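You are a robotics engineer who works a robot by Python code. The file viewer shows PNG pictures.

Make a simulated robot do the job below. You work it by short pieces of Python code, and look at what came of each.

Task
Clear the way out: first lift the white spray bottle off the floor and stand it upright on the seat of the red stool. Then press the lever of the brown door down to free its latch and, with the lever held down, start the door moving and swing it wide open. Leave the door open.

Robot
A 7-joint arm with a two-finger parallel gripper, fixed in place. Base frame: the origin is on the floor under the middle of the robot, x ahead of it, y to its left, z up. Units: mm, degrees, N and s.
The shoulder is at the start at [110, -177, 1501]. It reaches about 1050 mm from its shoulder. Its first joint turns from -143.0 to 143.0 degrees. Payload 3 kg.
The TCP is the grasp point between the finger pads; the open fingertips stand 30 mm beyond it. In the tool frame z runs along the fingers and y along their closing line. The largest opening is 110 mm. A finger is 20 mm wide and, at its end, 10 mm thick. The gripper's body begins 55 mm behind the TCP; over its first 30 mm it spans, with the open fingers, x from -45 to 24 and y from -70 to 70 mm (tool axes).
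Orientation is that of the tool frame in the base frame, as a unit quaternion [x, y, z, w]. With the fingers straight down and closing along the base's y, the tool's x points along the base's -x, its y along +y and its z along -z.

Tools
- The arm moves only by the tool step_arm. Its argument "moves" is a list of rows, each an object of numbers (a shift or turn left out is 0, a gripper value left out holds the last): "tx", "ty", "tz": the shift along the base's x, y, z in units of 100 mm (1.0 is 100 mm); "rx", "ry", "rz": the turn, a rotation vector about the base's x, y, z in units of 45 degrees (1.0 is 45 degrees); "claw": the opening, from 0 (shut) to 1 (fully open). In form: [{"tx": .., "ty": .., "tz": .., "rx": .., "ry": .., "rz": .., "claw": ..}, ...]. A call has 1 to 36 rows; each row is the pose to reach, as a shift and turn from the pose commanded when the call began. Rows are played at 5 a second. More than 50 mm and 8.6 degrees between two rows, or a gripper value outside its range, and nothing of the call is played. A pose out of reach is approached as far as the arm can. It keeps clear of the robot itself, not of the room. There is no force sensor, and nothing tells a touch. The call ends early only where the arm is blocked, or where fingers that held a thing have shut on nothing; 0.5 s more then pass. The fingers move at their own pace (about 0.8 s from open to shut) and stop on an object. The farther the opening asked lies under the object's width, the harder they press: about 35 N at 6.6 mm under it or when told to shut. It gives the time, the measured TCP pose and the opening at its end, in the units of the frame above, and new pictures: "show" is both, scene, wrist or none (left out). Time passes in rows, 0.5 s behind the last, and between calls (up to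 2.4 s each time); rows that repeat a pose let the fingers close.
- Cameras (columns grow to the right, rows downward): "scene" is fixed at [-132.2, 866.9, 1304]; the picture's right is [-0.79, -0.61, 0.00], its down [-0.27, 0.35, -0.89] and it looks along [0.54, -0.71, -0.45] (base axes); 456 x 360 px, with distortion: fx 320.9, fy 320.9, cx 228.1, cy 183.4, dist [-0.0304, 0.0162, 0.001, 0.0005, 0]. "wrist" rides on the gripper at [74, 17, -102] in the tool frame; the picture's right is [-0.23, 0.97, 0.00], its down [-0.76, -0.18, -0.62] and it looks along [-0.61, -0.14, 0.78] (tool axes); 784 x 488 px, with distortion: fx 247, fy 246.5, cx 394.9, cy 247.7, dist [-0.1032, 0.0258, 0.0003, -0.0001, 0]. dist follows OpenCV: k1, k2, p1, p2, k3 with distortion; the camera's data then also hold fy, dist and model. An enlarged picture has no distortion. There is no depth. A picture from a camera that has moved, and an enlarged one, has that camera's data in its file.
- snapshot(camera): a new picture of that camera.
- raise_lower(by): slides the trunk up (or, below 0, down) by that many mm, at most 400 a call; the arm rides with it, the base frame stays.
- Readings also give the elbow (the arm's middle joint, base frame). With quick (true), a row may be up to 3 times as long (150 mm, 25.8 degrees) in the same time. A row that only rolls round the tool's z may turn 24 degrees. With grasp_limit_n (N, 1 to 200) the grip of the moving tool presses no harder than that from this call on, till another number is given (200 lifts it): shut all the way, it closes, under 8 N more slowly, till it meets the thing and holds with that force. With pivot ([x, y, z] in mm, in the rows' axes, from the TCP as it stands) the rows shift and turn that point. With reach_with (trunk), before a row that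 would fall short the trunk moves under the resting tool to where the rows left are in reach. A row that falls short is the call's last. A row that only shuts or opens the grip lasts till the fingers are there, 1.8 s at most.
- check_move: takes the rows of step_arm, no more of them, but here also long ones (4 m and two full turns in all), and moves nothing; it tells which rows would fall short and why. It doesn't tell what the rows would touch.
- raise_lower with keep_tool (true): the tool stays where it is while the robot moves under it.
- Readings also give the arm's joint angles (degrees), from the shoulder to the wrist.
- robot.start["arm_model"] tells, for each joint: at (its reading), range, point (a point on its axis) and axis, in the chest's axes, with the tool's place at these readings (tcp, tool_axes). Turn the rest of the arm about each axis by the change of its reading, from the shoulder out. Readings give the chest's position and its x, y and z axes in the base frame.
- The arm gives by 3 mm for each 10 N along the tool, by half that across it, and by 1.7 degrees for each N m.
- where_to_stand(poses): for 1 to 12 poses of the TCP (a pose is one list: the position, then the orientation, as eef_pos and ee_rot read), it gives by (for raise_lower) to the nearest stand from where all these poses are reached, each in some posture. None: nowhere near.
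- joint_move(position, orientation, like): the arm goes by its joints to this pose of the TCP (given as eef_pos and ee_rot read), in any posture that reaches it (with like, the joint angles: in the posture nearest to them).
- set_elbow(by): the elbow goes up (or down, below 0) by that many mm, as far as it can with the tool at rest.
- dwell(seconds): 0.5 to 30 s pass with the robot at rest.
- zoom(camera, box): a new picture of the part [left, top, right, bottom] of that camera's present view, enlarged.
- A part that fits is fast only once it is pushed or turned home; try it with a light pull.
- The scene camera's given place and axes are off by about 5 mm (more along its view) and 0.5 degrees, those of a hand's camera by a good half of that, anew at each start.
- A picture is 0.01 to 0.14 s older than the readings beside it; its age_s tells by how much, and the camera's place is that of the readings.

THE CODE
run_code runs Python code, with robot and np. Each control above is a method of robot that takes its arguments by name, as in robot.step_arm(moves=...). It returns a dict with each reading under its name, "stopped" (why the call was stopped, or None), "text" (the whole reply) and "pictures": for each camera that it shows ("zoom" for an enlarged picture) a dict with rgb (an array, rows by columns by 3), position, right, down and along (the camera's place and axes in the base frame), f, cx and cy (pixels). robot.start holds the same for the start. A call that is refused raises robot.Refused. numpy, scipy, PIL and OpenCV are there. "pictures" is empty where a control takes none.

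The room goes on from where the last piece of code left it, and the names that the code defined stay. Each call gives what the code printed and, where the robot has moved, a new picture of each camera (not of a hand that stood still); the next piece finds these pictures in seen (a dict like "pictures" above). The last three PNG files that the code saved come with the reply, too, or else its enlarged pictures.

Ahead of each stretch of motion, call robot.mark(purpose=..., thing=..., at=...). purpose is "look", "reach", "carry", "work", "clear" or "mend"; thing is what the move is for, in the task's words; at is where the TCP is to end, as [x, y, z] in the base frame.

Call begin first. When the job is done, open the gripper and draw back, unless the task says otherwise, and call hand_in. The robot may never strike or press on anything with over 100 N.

Request:
begin()

```text
The code runs in /workdir/runs/start0.
time_s: 0.0
eef_pos: [497.3, 396.1, 1122.2]
ee_rot: [-0.001, 1.0, -0.001, -0.001]
gripper_width: 109.9
joint angles: [-72.8, 31.9, 11.4, 1.3, -2.2, -33.4, 49.7]
elbow: [352.5, 226.7, 1378.3]
trunk travel left (down, up): [-808.0, 82.0]
chest position: [2.3, 1.6, 1415.6]
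chest axes: [[1.0, 0.0004, -0.0014], [-0.0004, 1.0, -0.0007], [0.0014, 0.0007, 1.0]]
at 0 s; pictures: scene, wrist
```

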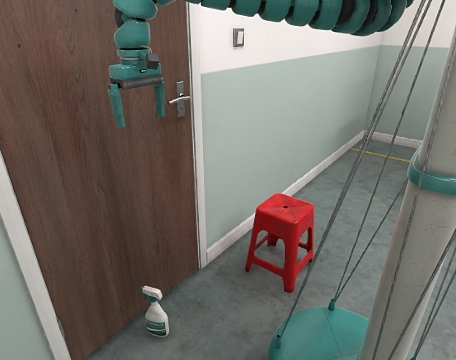

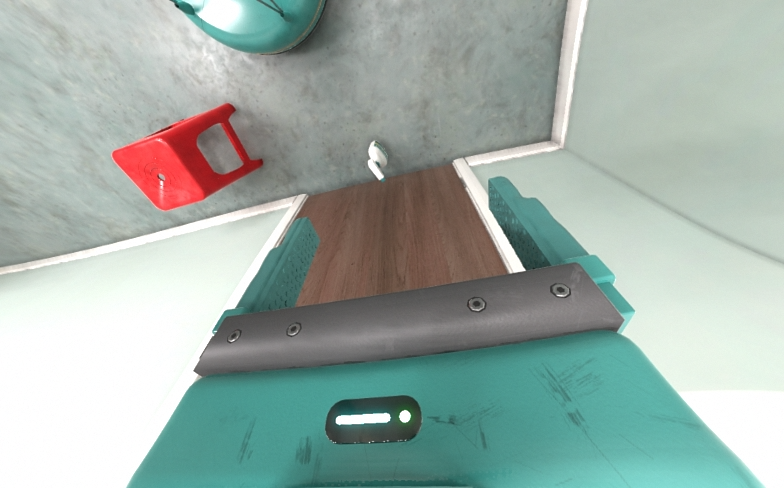

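```python
s=robot.start
for k,v in s.items():
    if k!='pictures': print(k, v)
for c,p in s['pictures'].items():
    print(c,{k:v for k,v in p.items() if k!='rgb'})
from PIL import Image
import cv2
Image.fromarray(s['pictures']['scene']['rgb']).resize((1368,1080),Image.LANCZOS).save('s0.png')
Image.fromarray(s['pictures']['wrist']['rgb']).resize((1568,976),Image.LANCZOS).save('w0.png')
```

```text
stopped None
text time_s: 0.0
eef_pos: [497.3, 396.1, 1122.2]
ee_rot: [-0.001, 1.0, -0.001, -0.001]
gripper_width: 109.9
joint angles: [-72.8, 31.9, 11.4, 1.3, -2.2, -33.4, 49.7]
elbow: [352.5, 226.7, 1378.3]
trunk travel left (down, up): [-808.0, 82.0]
chest position: [2.3, 1.6, 1415.6]
chest axes: [[1.0, 0.0004, -0.0014], [-0.0004, 1.0, -0.0007], [0.0014, 0.0007, 1.0]]
time_s 0.0
eef_pos [497.3, 396.1, 1122.2]
ee_rot [-0.001, 1.0, -0.001, -0.001]
gripper_width 109.9
joint angles [-72.8, 31.9, 11.4, 1.3, -2.2, -33.4, 49.7]
elbow [352.5, 226.7, 1378.3]
trunk travel left (down, up) [-808.0, 82.0]
chest position [2.3, 1.6, 1415.6]
chest axes [[1.0, 0.0004, -0.0014], [-0.0004, 1.0, -0.0007], [0.0014, 0.0007, 1.0]]
arm_model {'at': [-72.78, 31.86, 11.37, 1.29, -2.19, -33.42, 49.7], 'range': [[-141.0, 141.0], [-24.0, 37.0], [-36.0, 36.0], [-17.0, 37.0], [-164.0, 164.0], [-39.0, 39.0], [-172.0, 172.0]], 'point': [[107.9, -178.3, 85.1], [135.6, -89.5, -84.0], [185.9, 29.3, -71.3], [352.5, 227.0, -38.9], [393.9, 275.9, -27.1], [493.5, 393.4, -96.3], [493.6, 393.5, -156.3]], 'axis': [[0.0014, 0.0007, -1.0], [2.8656, -0.888, 0.0033], [0.0602, 0.1868, -1.9903], [3.0682, -2.5621, -0.1478], [0.6356, 0.7507, 0.18], [2.2894, -1.9387, 0.0018], [0.0016, 0.0009, -1.0]], 'slides': [False, False, False, False, False, False, False], 'tcp': [493.8, 393.6, -291.3], 'tool_axes': [[-1.0, -0.0007, -0.0016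], [-0.0007, 1.0, 0.0009], [0.0016, 0.0009, -1.0]]}
scene {'position': array([-132.2,  866.9, 1304. ]), 'right': array([-0.7942, -0.6077,  0.    ]), 'down': array([-0.2713,  0.3546, -0.8948]), 'along': array([ 0.5438, -0.7106, -0.4465]), 'f': 320.9, 'cx': 228.1, 'cy': 183.4, 'fy': 320.9, 'dist': array([-0.0304,  0.0162,  0.001 ,  0.0005,  0.    ]), 'model': 'radial', 'age_s': 0.124}
wrist {'position': array([ 423.2,  412.1, 1224.4]), 'right': array([ 2.255e-01,  9.743e-01, -4.000e-04]), 'down': array([ 0.7632, -0.1764,  0.6216]), 'along': array([ 0.6055, -0.1406, -0.7834]), 'f': 247.0, 'cx': 394.9, 'cy': 247.7, 'fy': 246.5, 'dist': array([-1.032e-01,  2.580e-02,  3.000e-04, -1.000e-04,  0.000e+00]), 'model': 'radial', 'age_s': 0.118}
at 0 s; pictures: s0.png, w0.png
```

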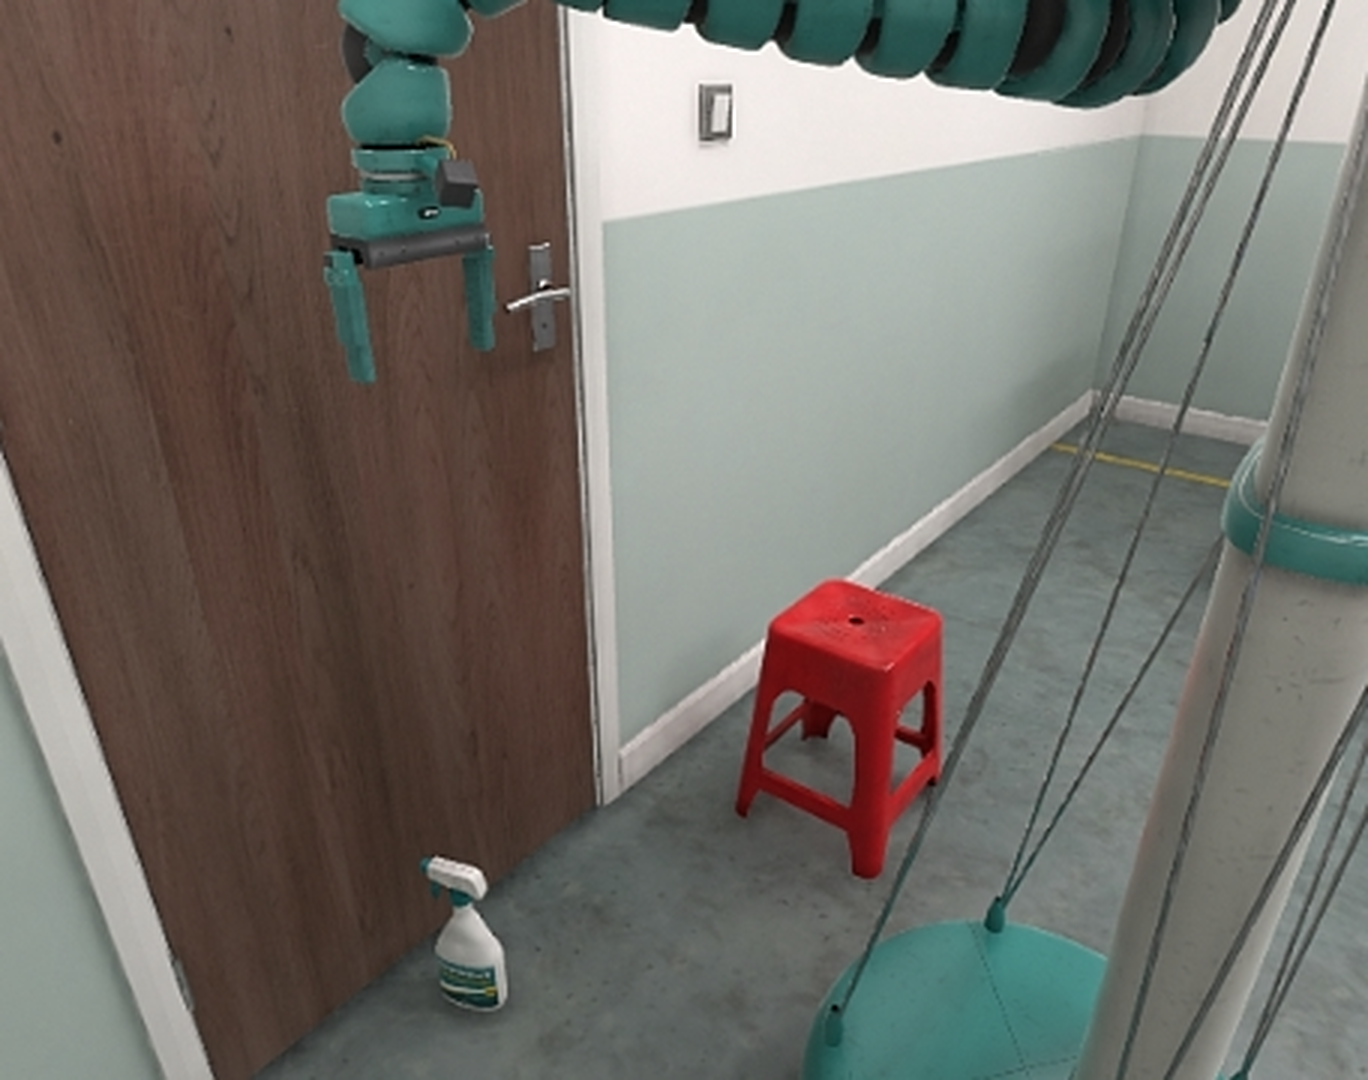

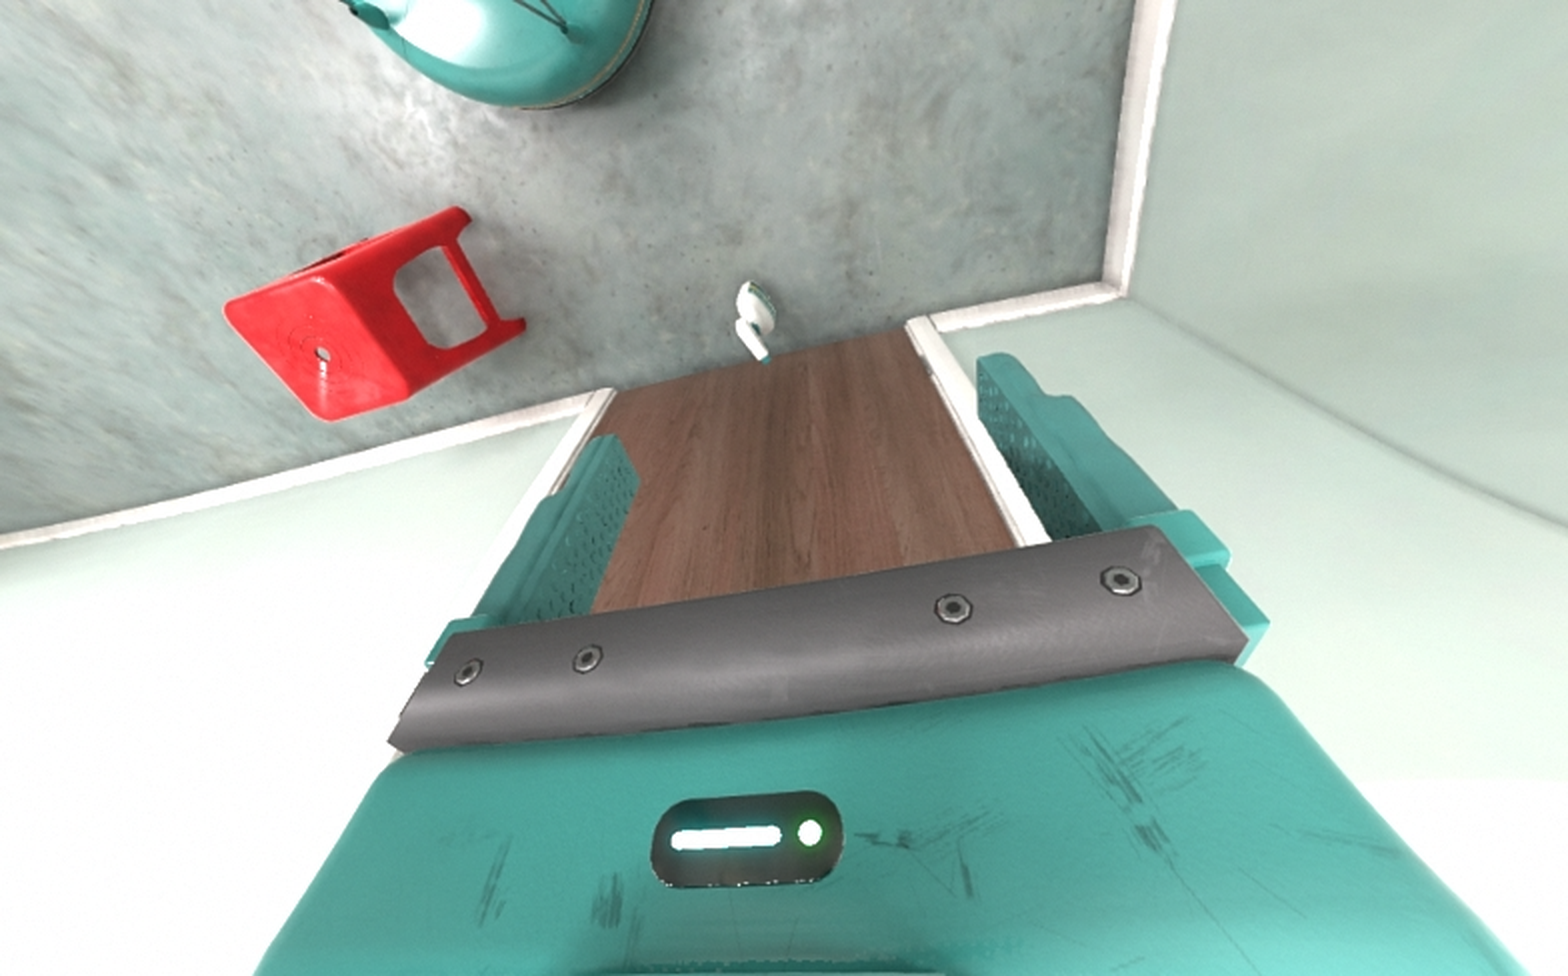

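```python
Z={}
def zoom(name,cam,box):
    r=robot.zoom(camera=cam,box=box); p=r['pictures']['zoom']; Z[name]=p
    Image.fromarray(p['rgb']).save(name+'.png'); print(name,p['rgb'].shape,{k:v for k,v in p.items() if k!='rgb'}); return p
zoom('sb','scene',[120,275,190,345]); zoom('sl','scene',[150,70,210,130]); zoom('wb','wrist',[345,130,405,190]);
```

```text
sb (360, 456, 3) {'position': array([-132.2,  866.9, 1304. ]), 'right': array([-0.7942, -0.6077,  0.    ]), 'down': array([-0.2713,  0.3546, -0.8948]), 'along': array([ 0.5438, -0.7106, -0.4465]), 'f': 1624.6, 'cx': 600.9, 'cy': -464.8, 'age_s': 0.124}
sl (360, 456, 3) {'position': array([-132.2,  866.9, 1304. ]), 'right': array([-0.7942, -0.6077,  0.    ]), 'down': array([-0.2713,  0.3546, -0.8948]), 'along': array([ 0.5438, -0.7106, -0.4465]), 'f': 1902.4, 'cx': 514.7, 'cy': 676.6, 'age_s': 0.124}
wb (488, 784, 3) {'position': array([ 423.2,  412.1, 1224.4]), 'right': array([ 2.255e-01,  9.743e-01, -4.000e-04]), 'down': array([ 0.7632, -0.1764,  0.6216]), 'along': array([ 0.6055, -0.1406, -0.7834]), 'f': 1909.5, 'cx': 550.1, 'cy': 937.7, 'age_s': 0.118}
at 0 s; pictures: sb.png, sl.png, wb.png
```

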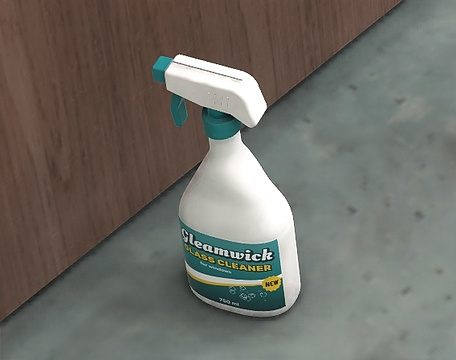

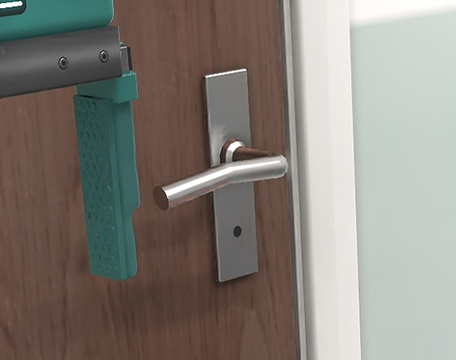

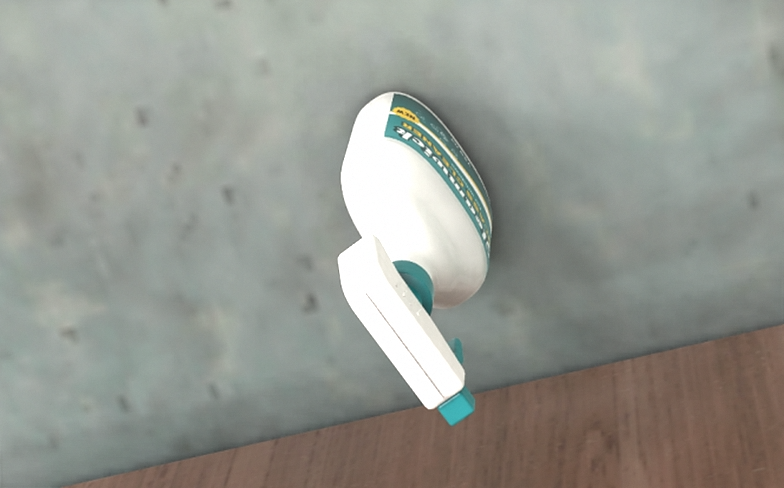

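```python
zoom('ss','scene',[230,185,340,300]); zoom('ws','wrist',[100,95,270,220]); zoom('sh','scene',[30,290,110,360]);
```

```text
ss (360, 456, 3) {'position': array([-132.2,  866.9, 1304. ]), 'right': array([-0.7942, -0.6077,  0.    ]), 'down': array([-0.2713,  0.3546, -0.8948]), 'along': array([ 0.5438, -0.7106, -0.4465]), 'f': 998.8, 'cx': 49.9, 'cy': -5.1, 'age_s': 0.124}
ws (488, 784, 3) {'position': array([ 423.2,  412.1, 1224.4]), 'right': array([ 2.255e-01,  9.743e-01, -4.000e-04]), 'down': array([ 0.7632, -0.1764,  0.6216]), 'along': array([ 0.6055, -0.1406, -0.7834]), 'f': 849.5, 'cx': 1178.0, 'cy': 586.5, 'age_s': 0.118}
sh (360, 456, 3) {'position': array([-132.2,  866.9, 1304. ]), 'right': array([-0.7942, -0.6077,  0.    ]), 'down': array([-0.2713,  0.3546, -0.8948]), 'along': array([ 0.5438, -0.7106, -0.4465]), 'f': 1615.1, 'cx': 1032.5, 'cy': -539.6, 'age_s': 0.124}
at 0 s; pictures: ss.png, ws.png, sh.png
```

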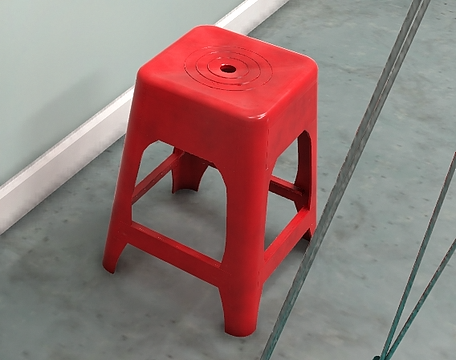

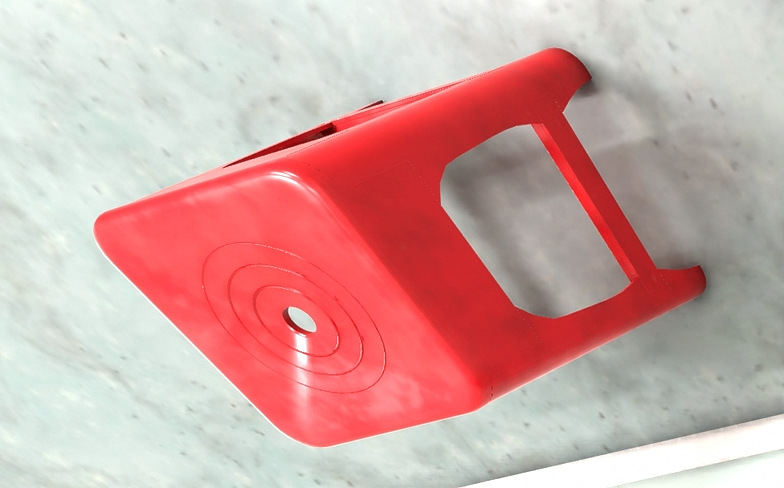

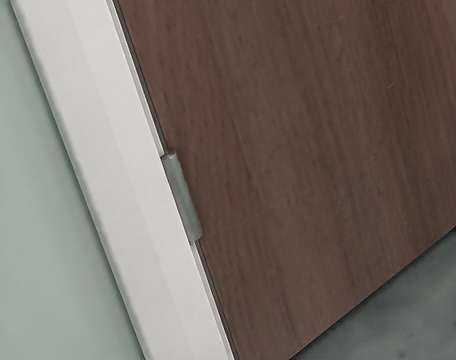

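```python
np.set_printoptions(precision=1,suppress=True,linewidth=160)
from scipy.spatial.transform import Rotation as R
def ray(p,u,v):
    K=np.array([[p['f'],0,p['cx']],[0,p.get('fy',p['f']),p['cy']],[0,0,1.]])
    if 'dist' in p and p['dist'] is not None:
        x,y=cv2.undistortPointsIter(np.array([[[u,v]]],float),K,np.array(p['dist'],float),None,None,(3,100,1e-9))[0,0]
    else: x,y=(u-p['cx'])/p['f'],(v-p['cy'])/p.get('fy',p['f'])
    d=x*np.array(p['right'])+y*np.array(p['down'])+np.array(p['along'])
    return np.array(p['position'],float),d/np.linalg.norm(d)
def onp(p,u,v,ax=2,val=0):
    o,d=ray(p,u,v); return o+d*(val-o[ax])/d[ax]
def tri(*obs):
    A=np.zeros((3,3));b=np.zeros(3);rs=[ray(*o) for o in obs]
    for o,d in rs:
        M=np.eye(3)-np.outer(d,d);A+=M;b+=M@o
    X=np.linalg.solve(A,b)
    return X,[round(float(np.linalg.norm(np.cross(X-o,d))),1) for o,d in rs]
def proj(p,X):
    X=np.atleast_2d(X)-np.array(p['position']); c=np.stack([X@p['right'],X@p['down'],X@p['along']],1)
    K=np.array([[p['f'],0,p['cx']],[0,p.get('fy',p['f']),p['cy']],[0,0,1.]])
    return cv2.projectPoints(c,np.zeros(3),np.zeros(3),K,np.array(p.get('dist',np.zeros(5)),float))[0][:,0]
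S0=s['pictures']['scene'];W0=s['pictures']['wrist']
print('hole',tri((Z['ss'],228,68),(Z['ws'],300,319)))
print('nozzle top',tri((Z['sb'],158,62),(Z['wb'],462,416)))
print('head groove front',tri((Z['sb'],174,60),(Z['wb'],444,398)))
print('head groove back',tri((Z['sb'],243,79),(Z['wb'],366,293)))
print('bottle base',onp(Z['sb'],245,316),onp(Z['sb'],190,285),onp(Z['sb'],298,298))
print('door floor', onp(S0,595/3,808/3),onp(S0,250/3,1078/3),onp(W0,617/2,392/2),onp(W0,905/2,327/2), onp(Z['wb'],70,486),onp(Z['wb'],783,323))
print('stool feet',onp(Z['ss'],240,336),onp(Z['ss'],108,272),onp(Z['ws'],590,75),onp(Z['ws'],705,280))
print('corner',onp(W0,1105/2,283/2),onp(W0,1135/2,2/2))
print('robot base',onp(W0,520/2,108/2),onp(W0,640/2,40/2))
```

```text
hole (array([ 530. , -497.1,  417. ]), [6.1, 6.1])
nozzle top (array([802.1, 273.8, 283.6]), [3.8, 3.8])
head groove front (array([788. , 267.8, 289.5]), [4.2, 4.2])
head groove back (array([729.3, 243.4, 283.9]), [4.0, 4.0])
bottle base [741.6 261.4   0. ] [807.6 270.3   0. ] [717.2 218.7   0. ]
door floor [ 902.8 -194.9    0. ] [914.4 538.8   0. ] [ 907.6 -189.     0. ] [905.3 598.4   0. ] [907.9 -40.4   0. ] [905.4 455.7   0. ]
stool feet [ 387.9 -355.7    0. ] [ 660.5 -348.6    0. ] [ 412.5 -337.7    0. ] [ 671.8 -340.7    0. ]
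corner [ 892.2 1099.9    0. ] [ 364.3 1088.1    0. ]
robot base [ 253.5 -117.6    0. ] [215.6 164.6   0. ]
at 0 s; pictures: none, as the robot has not moved
```

```python
def Rdown(yaw): return R.from_euler('z',yaw,degrees=True)*R.from_quat([0,1,0,0])
def pose(p,r): return [float(x) for x in p]+[float(x) for x in r.as_quat()]
for ps in ([pose([752,252,270],Rdown(23))],[pose([752,252,270],Rdown(23)),pose([752,252,400],Rdown(23)),pose([530,-497,690],Rdown(-30)),pose([530,-497,800],Rdown(-30)),pose([680,0,760],Rdown(0))]):
    print(robot.where_to_stand(poses=ps)['text'])
for nm,uv in dict(plateTL=(205,75),plateTR=(246,68),plateBL=(219,282),plateBR=(258,271),rose=(233,153),key=(237,231)).items():
    print(nm,onp(Z['sl'],*uv,0,902))
for x in (840,850,860):
    print(x,'tip',onp(Z['sl'],161,198,0,x),'bend',onp(Z['sl'],232,173,0,x),'elb',onp(Z['sl'],279,166,0,x))
print('edge',onp(Z['sl'],284,100,0,906),onp(Z['sl'],297,340,0,906))
print('hinge',onp(Z['sh'],169,155,0,899),onp(Z['sh'],196,238,0,899))
zoom('wh','wrist',[440,150,500,210]); zoom('sa','scene',[90,0,200,135]);zoom('sarm','scene',[180,0,456,200]);
```

```text
by: None
by: None
plateTL [ 902.  -119.5 1081.1]
plateTR [ 902.  -161.  1080.9]
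plateBL [ 902.  -118.9  931.1]
plateBR [ 902.  -160.6  930.9]
rose [ 902.  -142.2 1022.7]
key [ 902.  -141.1  965.2]
840 tip [ 840.   -12.  1020.7] bend [ 840.   -79.5 1026.2] elb [ 840.  -126.3 1023.4]
850 tip [ 850.   -21.1 1017.8] bend [ 850.   -89.2 1023.3] elb [ 850.  -136.5 1020.6]
860 tip [ 860.   -30.1 1014.9] bend [ 860.   -99.  1020.5] elb [ 860.  -146.8 1017.7]
edge [ 906.  -203.  1052.1] [ 906.  -203.4  865.7]
hinge [899.  584.6 297.5] [899.  585.3 206.8]
wh (488, 784, 3) {'position': array([ 423.2,  412.1, 1224.4]), 'right': array([ 0.2,  1. , -0. ]), 'down': array([ 0.8, -0.2,  0.6]), 'along': array([ 0.6, -0.1, -0.8]), 'f': 1901.2, 'cx': -201.9, 'cy': 780.8, 'age_s': 0.118}
sa (360, 456, 3) {'position': array([-132.2,  866.9, 1304. ]), 'right': array([-0.8, -0.6,  0. ]), 'down': array([-0.3,  0.4, -0.9]), 'along': array([ 0.5, -0.7, -0.4]), 'f': 838.9, 'cx': 447.6, 'cy': 486.2, 'age_s': 0.124}
sarm (360, 456, 3) {'position': array([-132.2,  866.9, 1304. ]), 'right': array([-0.8, -0.6,  0. ]), 'down': array([-0.3,  0.4, -0.9]), 'along': array([ 0.5, -0.7, -0.4]), 'f': 523.1, 'cx': 79.1, 'cy': 305.5, 'age_s': 0.124}
at 0 s; pictures: scene, wrist, wh.png, sa.png, sarm.png
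```

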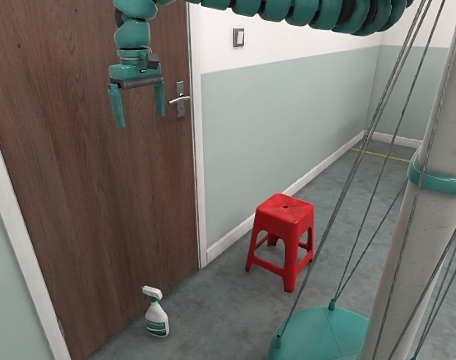

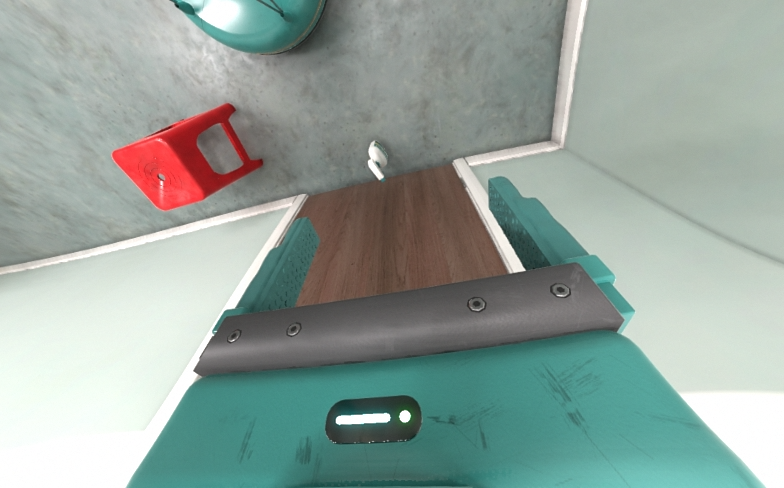

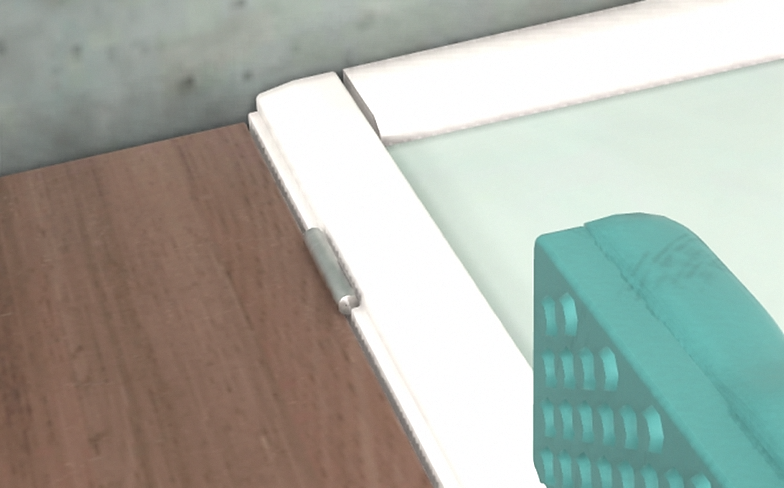

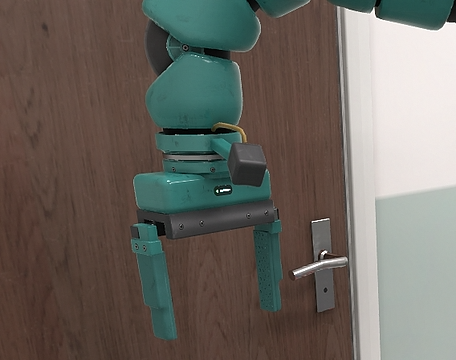

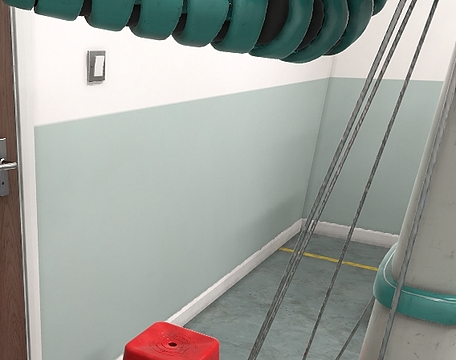

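```python
AM=s['arm_model'];q0=np.array(AM['at']);rng=np.array(AM['range']);PT=np.array(AM['point']);AX=np.array(AM['axis'])
def fk(q,cz=1415.6):
    Rm=np.eye(3);t=np.zeros(3);pts=[]
    for i in range(7):
        pts.append(Rm@PT[i]+t)
        Ri=R.from_rotvec(AX[i]*np.radians(q[i]-q0[i])).as_matrix()
        t=t+Rm@(PT[i]-Ri@PT[i]);Rm=Rm@Ri
    c=np.array([2.3,1.6,cz])
    return Rm@np.array(AM['tcp'])+t+c,R.from_matrix(Rm@np.array(AM['tool_axes']).T),np.array(pts)+c
from scipy.optimize import least_squares
def ik(p,r,cz,qi,w=0.05):
    def f(q):
        a,b,_=fk(q,cz); return np.r_[a-p,np.degrees((b*r.inv()).as_rotvec())*5,w*(q-qi)*np.linalg.norm(AX,axis=1)]
    o=least_squares(f,np.clip(qi,rng[:,0]+.01,rng[:,1]-.01),bounds=(rng[:,0],rng[:,1])); return o.x,np.linalg.norm(o.fun[:6])
def Rt(yaw,tilt): # tilt 0 = down, 90 = horizontal, pointing along yaw
    return R.from_euler('z',yaw,degrees=True)*R.from_euler('y',-tilt,degrees=True)*R.from_quat([0,1,0,0])
print(Rt(23,45).as_matrix().round(2).tolist())
for t in (15,25,35,45,60,75):
    print(t,robot.where_to_stand(poses=[pose([752,252,270],Rt(23,t))])['text'],robot.where_to_stand(poses=[pose([530,-497,690],Rt(-35,t))])['text'],
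     robot.where_to_stand(poses=[pose([752,252,270],Rt(23,t)),pose([530,-497,690],Rt(-35,t)),pose([530,-497,750],Rt(-35,t))])['text'])
    for dz in (-600,-700,-800):
        print('   ',dz,ik(np.array([752,252,270.]),Rt(23,t),1415.6+dz,np.array([-35,20,0,5,0,-20,0.])))
print('hinge',tri((Z['sh'],169,155),(Z['wh'],347,303)),tri((Z['sh'],196,238),(Z['wh'],314,234)))
print(fk(np.zeros(7)))
```

```text
[[-0.65, -0.39, 0.65], [-0.28, 0.92, 0.28], [-0.71, 0.0, -0.71]]
15 by: None by: -200.0 by: None
    -600 (array([-38. ,  21.4,   1.5,   6.6,  -1.9, -23.5,  12.7]), np.float64(62.881014604606456))
    -700 (array([-37.9,  24.2,   1.5,   6.6,  -2.2, -27.1,  12.1]), np.float64(32.22596763529932))
    -800 (array([-37.9,  27.3,   1.4,   6.6,  -2.7, -30.6,  11.6]), np.float64(15.266688134915842))
25 by: -800.0 by: -200.0 by: None
    -600 (array([-38.8,  20.8,   1.3,   6.6,  -4.7, -20.4,  14.7]), np.float64(43.32442895129469))
    -700 (array([-38.6,  23.7,   1.3,   6.6,  -4.9, -24.1,  13.7]), np.float64(9.395670482167183))
    -800 (array([-40.6,  29.6,   2.8,   0.9,  -5.3, -22.7,  13. ]), np.float64(0.0655068393488627))
35 by: -800.0 by: -100.0 by: None
    -600 (array([-39.7,  20. ,   1.2,   6.6,  -8.9, -17.1,  18.2]), np.float64(27.827747425582622))
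    -700 (array([-37.3,  20.3,  -0.5,  12.2,  -9.3, -25.2,  14.6]), np.float64(0.09889086155301535))
    -800 (array([-28.4,  21.5,  -8.2,  15.8, -17.3, -31.4,  11.5]), np.float64(0.10102766017898475))
45 by: -800.0 by: -200.0 by: -600.0
    -600 (array([-41.1,  19.1,   1. ,   6.6, -15.7, -13.5,  24.5]), np.float64(18.051739573198365))
    -700 (array([-38. ,  17.8,  -0.8,  15.3, -12.8, -23.7,  15.2]), np.float64(0.08227274097361534))
    -800 (array([-34.3,  19.2,  -4.2,  19.2, -16.2, -30.1,  10. ]), np.float64(0.09060189649099973))
60 by: -800.0 by: -200.0 by: -700.0
    -600 (array([-44.8,  16.9,   1.3,   7.4, -34.3,  -9.1,  43.1]), np.float64(20.10781236776094))
    -700 (array([-40.6,  15.5,  -0.2,  16.7, -18.9, -18.6,  19.8]), np.float64(0.06524521493565812))
    -800 (array([-37.4,  16.6,  -2.8,  21.2, -18.5, -25.4,  11. ]), np.float64(0.07878425372863376))
75 by: -800.0 by: -200.0 by: -800.0
    -600 (array([-46.2,  14. ,   1.5,  10.6, -45. ,  -7.5,  52.2]), np.float64(49.32794253291224))
    -700 (array([-47. ,  14.5,   1.8,  14. , -38.7, -11. ,  42.4]), np.float64(0.25677421580748483))
    -800 (array([-39.5,  14.8,  -2.2,  21.2, -23.8, -18.9,  15.7]), np.float64(0.06450145631685593))
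hinge (array([885.9, 590. , 312.6]), [2.2, 2.2]) (array([885.8, 591.4, 223.9]), [2.9, 2.9])
(array([ 117.2, -189. ,  542.9]), Rotation.from_matrix(array([[-1.,  0.,  0.],
                            [ 0.,  1.,  0.],
                            [-0.,  0., -1.]])), array([[ 110.2, -176.7, 1500.7],
       [ 203.3, -176.6, 1331.6],
       [ 203.5, -189.4, 1202.6],
       [ 212.5, -189.2,  942.2],
       [ 212.7, -189.1,  877.1],
       [ 117. , -189.1,  737.9],
       [ 117.1, -189. ,  677.9]]))
at 0 s; pictures: scene, wrist
```

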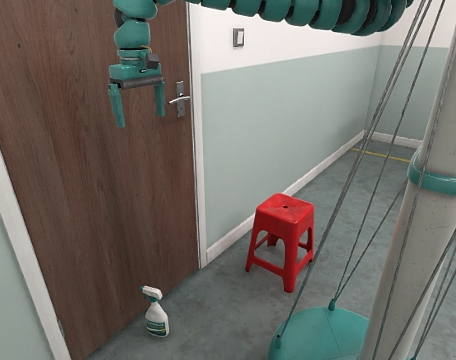

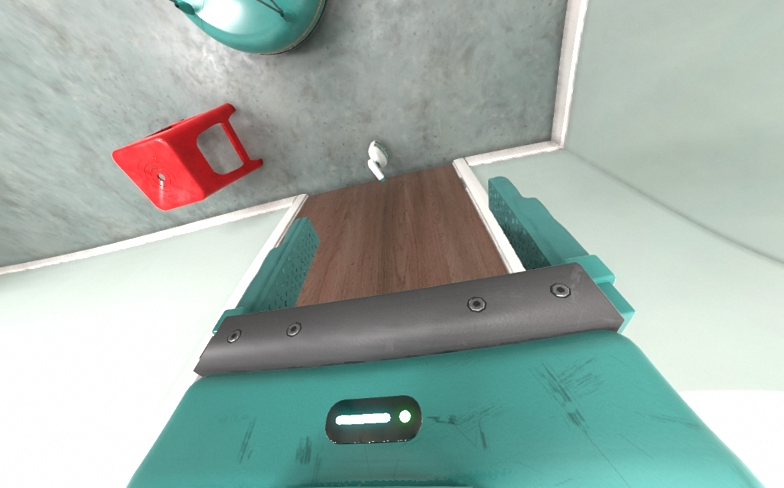

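```python
np.set_printoptions(precision=2,suppress=True,linewidth=160)
last=s
def show(r):
    global last; last=r
    print({k:r[k] for k in ('stopped','time_s','eef_pos','ee_rot','gripper_width','joint angles','elbow','trunk travel left (down, up)','chest position') if k in r})
def cur(): return np.array(last['eef_pos'],float),R.from_quat(last['ee_rot'])
def mkrows(poses,base):
    p0,r0=base; rows=[]
    for ps in poses:
        d=(np.array(ps[0])-p0)/100; v=np.degrees((ps[1]*r0.inv()).as_rotvec())/45
        row=dict(tx=d[0],ty=d[1],tz=d[2],rx=v[0],ry=v[1],rz=v[2])
        if len(ps)>2 and ps[2] is not None: row['claw']=ps[2]
        rows.append({k:float(x) for k,x in row.items()})
    return rows
def ease(n): 
    t=np.arange(1,n+1)/n; return t*t*(3-2*t)
def line(a,b,n,claw=None):
    dv=(b[1]*a[1].inv()).as_rotvec()
    return [(a[0]+(np.array(b[0])-a[0])*u,R.from_rotvec(dv*u)*a[1],claw) for u in ease(n)]
G=np.array([752,252,270.]);RG=Rt(23,40)
pre=G-RG.apply([0,0,125])
robot.mark(purpose='reach',thing='white spray bottle',at=G.tolist())
show(robot.raise_lower(by=-400)); Wm=robot.snapshot(camera='wrist')['pictures']['wrist']
show(robot.raise_lower(by=-320)); Wl=robot.snapshot(camera='wrist')['pictures']['wrist']
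rows=mkrows(line(cur(),(pre,RG),10,0.7),cur())
c=robot.check_move(moves=rows);print(c['text'])
```

```text
{'stopped': None, 'time_s': 5.0, 'eef_pos': [496.4, 394.8, 723.0], 'ee_rot': [-0.001, 1.0, -0.001, -0.001], 'gripper_width': 109.9, 'joint angles': [-72.2, 32.0, 11.0, 1.0, -2.2, -33.2, 49.9], 'elbow': [356.8, 224.2, 979.6], 'trunk travel left (down, up)': [-408.0, 482.0], 'chest position': [1.1, 0.9, 1016.5]}
{'stopped': None, 'time_s': 9.2, 'eef_pos': [496.7, 394.3, 402.6], 'ee_rot': [-0.001, 1.0, -0.001, -0.001], 'gripper_width': 109.9, 'joint angles': [-72.5, 31.7, 11.2, 1.4, -2.0, -33.5, 49.8], 'elbow': [356.4, 227.2, 655.3], 'trunk travel left (down, up)': [-88.0, 802.0], 'chest position': [0.5, 0.5, 698.0]}
every row is in reach
at 9 s; pictures: scene, wrist
```

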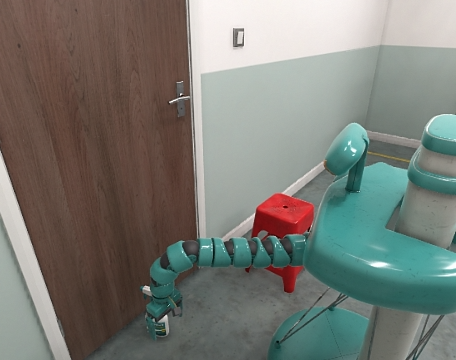

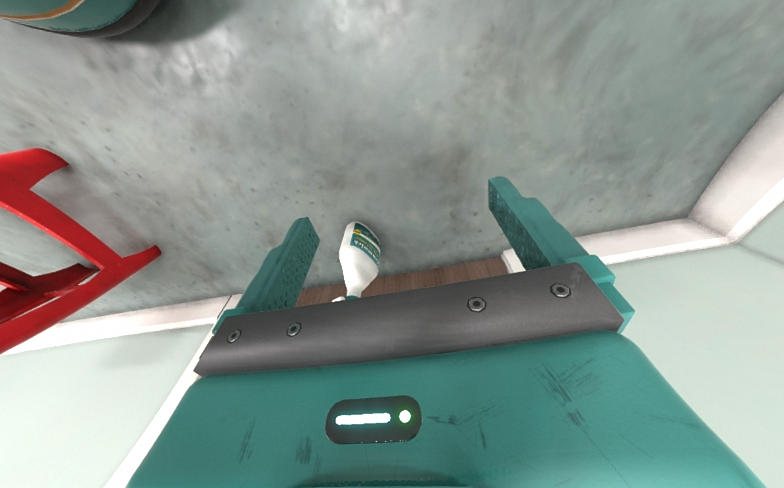

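```python
def zoom(name,cam,box):
    r=robot.zoom(camera=cam,box=box); p=r['pictures']['zoom']; Z[name]=p
    Image.fromarray(p['rgb']).save(name+'.png'); return p
zoom('wb2','wrist',[310,210,410,310])
show(robot.step_arm(moves=rows))
zoom('wb3','wrist',[270,0,520,300]);
```

```text
{'stopped': None, 'time_s': 12.3, 'eef_pos': [677.7, 219.6, 365.3], 'ee_rot': [-0.188, 0.921, 0.07, 0.335], 'gripper_width': 77.0, 'joint angles': [-67.8, 12.7, 30.0, 19.9, 32.9, -29.2, 28.3], 'elbow': [412.2, -1.0, 467.8], 'trunk travel left (down, up)': [-88.0, 802.0], 'chest position': [1.3, -0.5, 695.3]}
at 12 s; pictures: scene, wrist, wb2.png, wb3.png
```

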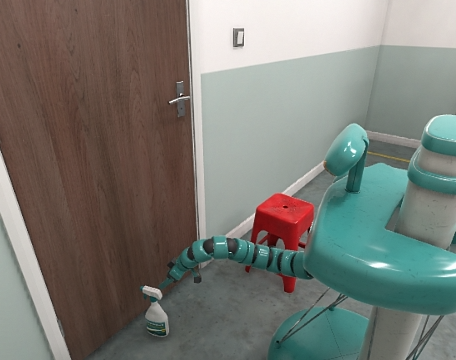

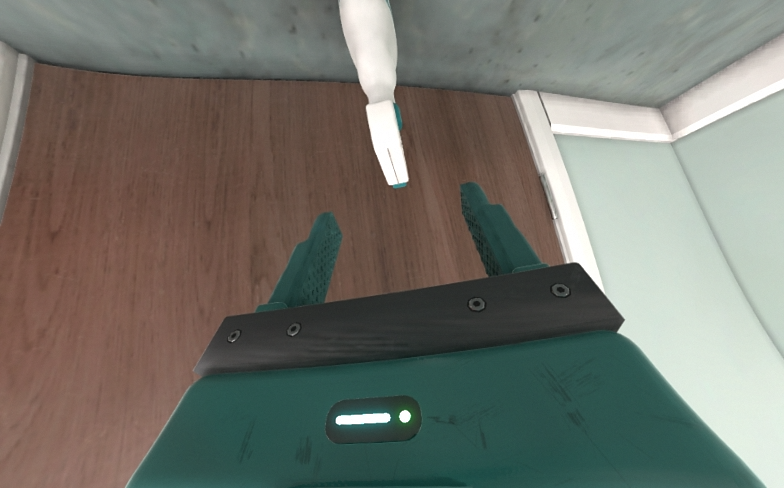

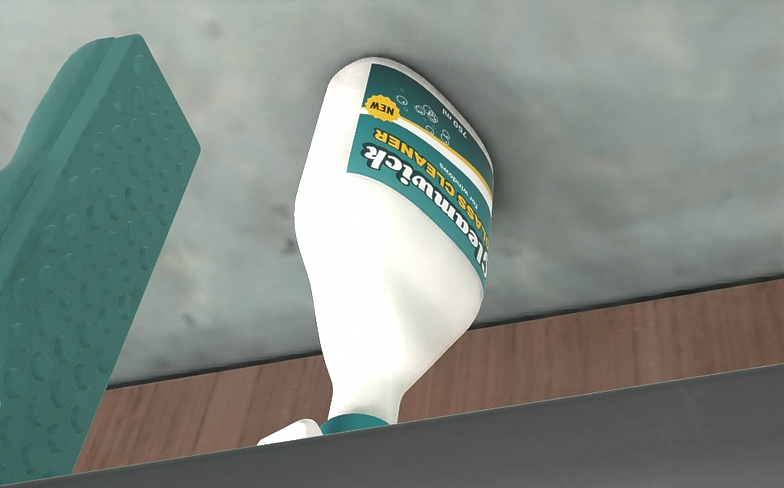

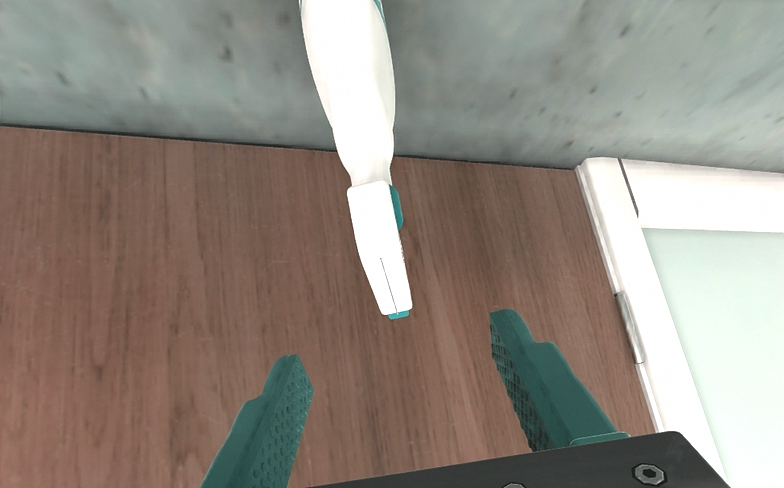

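```python
zoom('wb4','wrist',[340,90,440,195]);zoom('wh4','wrist',[500,80,590,230]);zoom('sb2','scene',[135,255,205,325]);
```

```text
at 12 s; pictures: wb4.png, wh4.png, sb2.png
```

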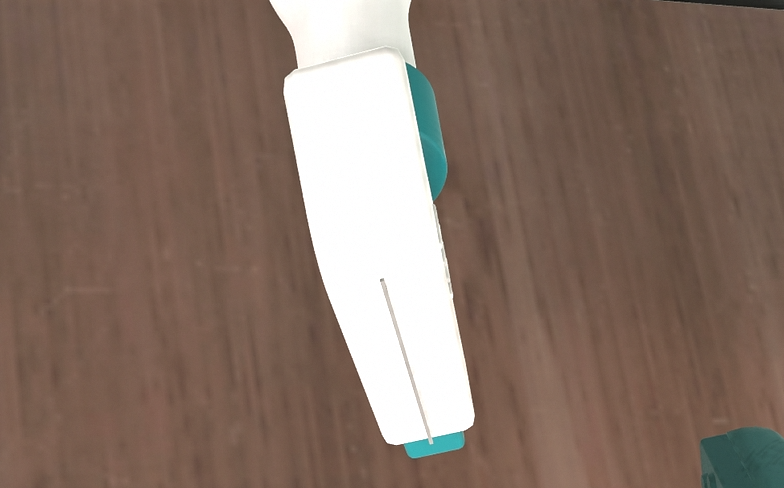

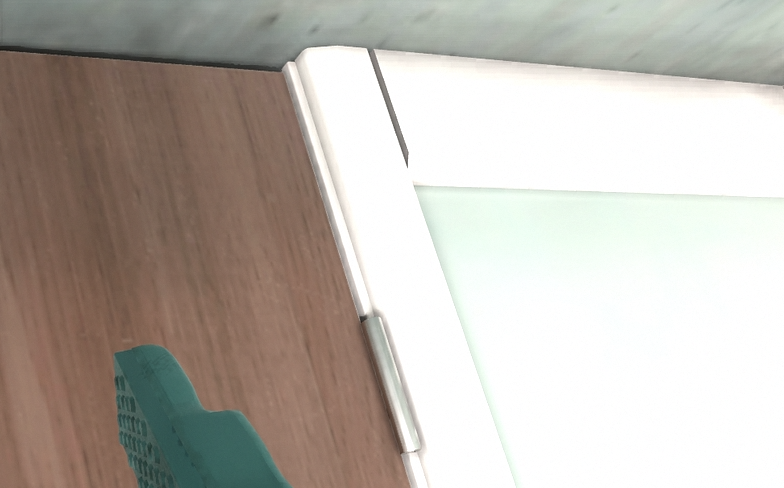

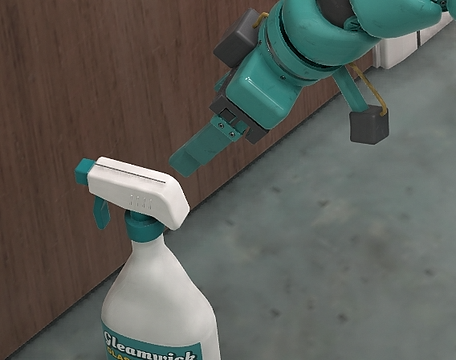

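```python
OBS={'gf':[('sb',174,60),('wb',444,398),('wb4',431,443),('sb2',97,164)],
'gb':[('sb',243,79),('wb',366,293),('wb4',382,279),('sb2',166,182)],
'ht':[('sh',169,155),('wh',347,303),('wh4',412,449)],
'hb':[('sh',196,238),('wh',314,234),('wh4',373,319)],
'hole':[('ss',228,68),('ws',300,319)],
'new':[('sb',272,284),('wb',406,115),('wb2',381,108)],
'f1':[('wh',249,114),('wh4',288,62)],'f2':[('wh',343,69),('wh4',373,49)]}
FLOOR=['f1','f2']
def corr(p,c):
    A=np.array([p['right'],p['down'],p['along']]).T
    B=A@R.from_rotvec(np.radians(c[3:])).as_matrix()
    q=dict(p);q['position']=np.array(p['position'])+A@c[:3];q['right'],q['down'],q['along']=B.T
    return q
def BA():
    global CS,CW,P
    names=list(OBS)
    x0=np.r_[np.zeros(12),np.concatenate([tri(*[(Z[n],u,v) for n,u,v in OBS[k]])[0] for k in names])]
    def f(x):
        cs,cw=x[:6],x[6:12];res=list(cs/np.array([4,4,7,.4,.4,.4]))+list(cw/np.array([2,2,3,.25,.25,.25]))
        X=dict(zip(names,x[12:].reshape(-1,3)))
        for k in names:
            for n,u,v in OBS[k]:
                p=corr(Z[n],cs if n[0]=='s' else cw)
                D=np.linalg.norm(X[k]-p['position'])
                sig=1.2 if n[0]=='s' else np.hypot(1.2,p['f']*np.hypot(0.001,0.5/D))
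                res+=list((proj(p,X[k])[0]-[u,v])/sig)
            if k in FLOOR: res.append(X[k][2]/1.5)
        res+=list((X['ht']-X['hb'])[:2])
        return np.array(res)
    o=least_squares(f,x0,loss='soft_l1',f_scale=2);CS,CW=o.x[:6],o.x[6:12];P=dict(zip(names,o.x[12:].reshape(-1,3)))
    sd=np.sqrt(np.diag(np.linalg.inv(o.jac.T@o.jac)))
    print('cost',o.cost,len(o.fun),CS,CW)
    for i,k in enumerate(names): print(k,P[k],sd[12+3*i:15+3*i])
def C(n): return corr(Z[n],CS if n[0]=='s' else CW)
BA()
d=P['gf']-P['gb'];yaw=np.degrees(np.arctan2(d[1],d[0]));print(yaw)
e1=np.array([np.cos(np.radians(yaw)),np.sin(np.radians(yaw)),0]);e2=np.array([-e1[1],e1[0],0])
def onpl(p,u,v,n,X0):
    o,dd=ray(p,u,v);return o+dd*((X0-o)@n)/(dd@n)
for nm,uv,off in [('collarL',(203,120),0),('collarR',(241,128),0),('ribs',(218,100),13),('headbot',(215,109),13),('tail',(250,127),13),('headtop side',(215,84),13),('bodyL',(179,215),0),('bodyR',(293,215),0),('baseL',(188,280),0),('baseR',(300,293),0),('trig',(179,127),0),('basefront',(235,312),28)]:
    X=onpl(C('sb'),*uv,e2,P['gb']+off*e2);print(nm,round((X-P['gb'])@e1,1),round(X[2],1))
for uv in [(384,437),(475,422)]:
    X=onp(C('wb4'),*uv,2,P['gf'][2]-3);print((X-P['gb'])@e2)
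```

```text
cost 5.056571536836261 62 [-1.08  1.38 -1.75 -0.09 -0.26 -0.28] [ 0.2  -0.5  -2.12 -0.08 -0.09 -0.22]
gf [797.09 265.28 272.78] [2.39 2.26 1.57]
gb [736.86 240.85 268.42] [2.49 2.18 1.66]
ht [895.6  593.68 295.23] [1.62 2.49 1.62]
hb [895.4  594.25 205.89] [1.68 2.5  1.7 ]
hole [ 533.35 -495.56  417.98] [4.78 9.24 7.3 ]
new [714.62 253.18  45.16] [3.32 2.73 4.39]
f1 [901.4  595.82   0.68] [2.19 2.79 1.39]
f2 [886.31 655.72   0.25] [2.06 2.83 1.35]
22.07841971850767
collarL 44.9 208.8
collarR 8.3 209.8
ribs 18.6 252.7
headbot 22.8 241.1
tail -8.9 229.1
headtop side 19.4 270.8
bodyL 84.7 78.5
bodyR -32.6 115.7
baseL 86.3 -8.5
baseR -30.4 13.8
trig 70.2 193.1
basefront 21.9 4.5
-11.522688850146528
11.890250022222894
at 12 s; pictures: none, as the robot has not moved
```

```python
G=P['gb']+19*e1;G[2]=265.5;RG=Rt(yaw,40)
robot.mark(purpose='reach',thing='white spray bottle',at=G.tolist())
ps=line(cur(),(G,RG),7,0.55)+[(G,RG,0.55),(G,RG,0.0)]
show(robot.step_arm(moves=mkrows(ps,cur())))
zoom('sb3','scene',[125,270,195,340]);
```

```text
{'stopped': None, 'time_s': 14.8, 'eef_pos': [754.2, 250.6, 264.8], 'ee_rot': [-0.178, 0.922, 0.065, 0.339], 'gripper_width': 23.8, 'joint angles': [-69.6, 20.9, 21.7, 4.9, 11.9, -16.4, 9.8], 'elbow': [424.3, 90.0, 473.3], 'trunk travel left (down, up)': [-88.0, 802.0], 'chest position': [1.4, -0.3, 695.4]}
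at 15 s; pictures: scene, wrist, sb3.png
```

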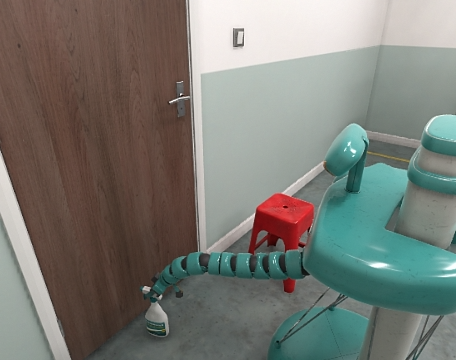

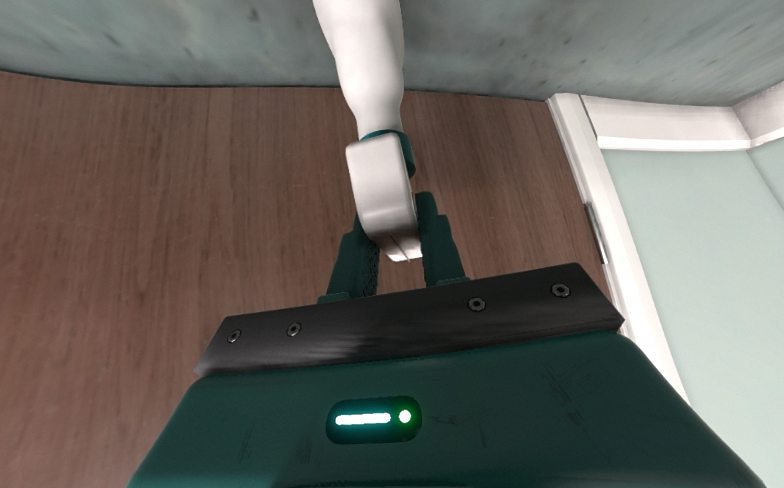

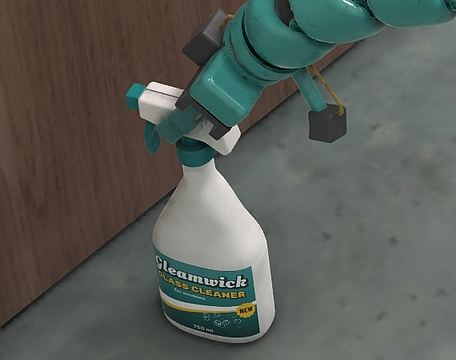

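```python
Wg=seen['wrist']; grasp_pose=cur()
robot.mark(purpose='carry',thing='white spray bottle',at=[527,-491,684])
show(robot.raise_lower(by=400))
SH=np.array([110,-177.])
def swing(a,b,n,zf=None,claw=None):
    va=a[0][:2]-SH;vb=np.array(b[0])[:2]-SH;ra,rb=np.linalg.norm(va),np.linalg.norm(vb);ta,tb=np.arctan2(va[1],va[0]),np.arctan2(vb[1],vb[0])
    dv=(b[1]*a[1].inv()).as_rotvec();out=[]
    for u in ease(n):
        r=ra+(rb-ra)*u;t=ta+(tb-ta)*u;w=zf(u) if zf else u
        out.append((np.r_[SH+r*np.array([np.cos(t),np.sin(t)]),a[0][2]+(b[0][2]-a[0][2])*w],R.from_rotvec(dv*u)*a[1],claw))
    return out
RP=Rt(-37,40)
ps=swing(cur(),([527,-491,735],RP),26,zf=lambda u:np.sin(min(1,u/0.6)*np.pi/2))
rows=mkrows(ps,cur());print(robot.check_move(moves=rows)['text'])
print(max(np.linalg.norm(ps[i+1][0]-ps[i][0]) for i in range(len(ps)-1)))
```

```text
{'stopped': None, 'time_s': 20.3, 'eef_pos': [754.7, 249.3, 663.6], 'ee_rot': [-0.179, 0.922, 0.065, 0.336], 'gripper_width': 23.7, 'joint angles': [-70.4, 21.1, 22.1, 4.6, 12.4, -16.2, 9.2], 'elbow': [423.2, 94.7, 874.1], 'trunk travel left (down, up)': [-488.0, 402.0], 'chest position': [3.1, 1.1, 1093.9]}
every row is in reach
49.17558079097731
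at 20 s; pictures: scene, wrist
```

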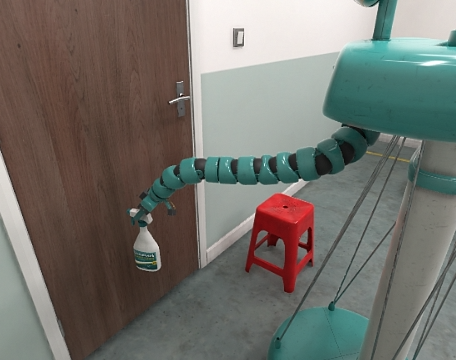

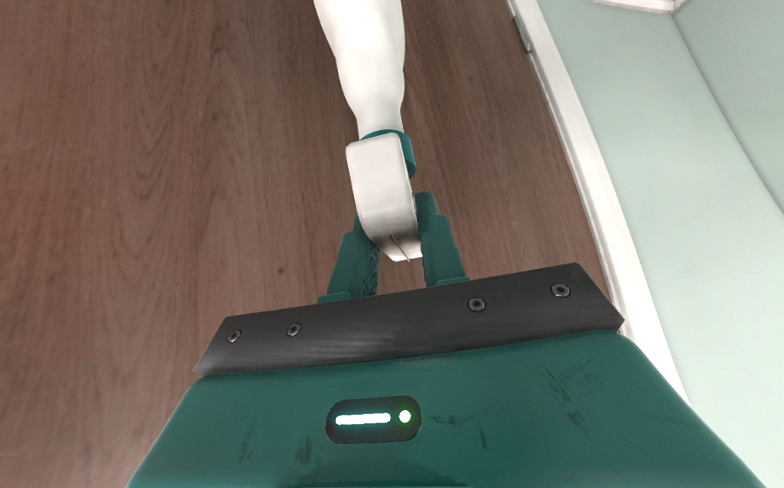

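```python
Image.fromarray(Wm['rgb'][100:400,0:400]).resize((1400,1050),Image.LANCZOS).save('wm.png')
zoom('ss2','scene',[240,228,320,298]);Image.fromarray(Z['ss2']['rgb']).resize((1368,1080),Image.LANCZOS).save('ss2.png')
zoom('ss3','scene',[250,185,320,235]);Image.fromarray(Z['ss3']['rgb']).resize((1368,1080),Image.LANCZOS).save('ss3.png')
```

```text
at 20 s; pictures: wm.png, ss2.png, ss3.png
```

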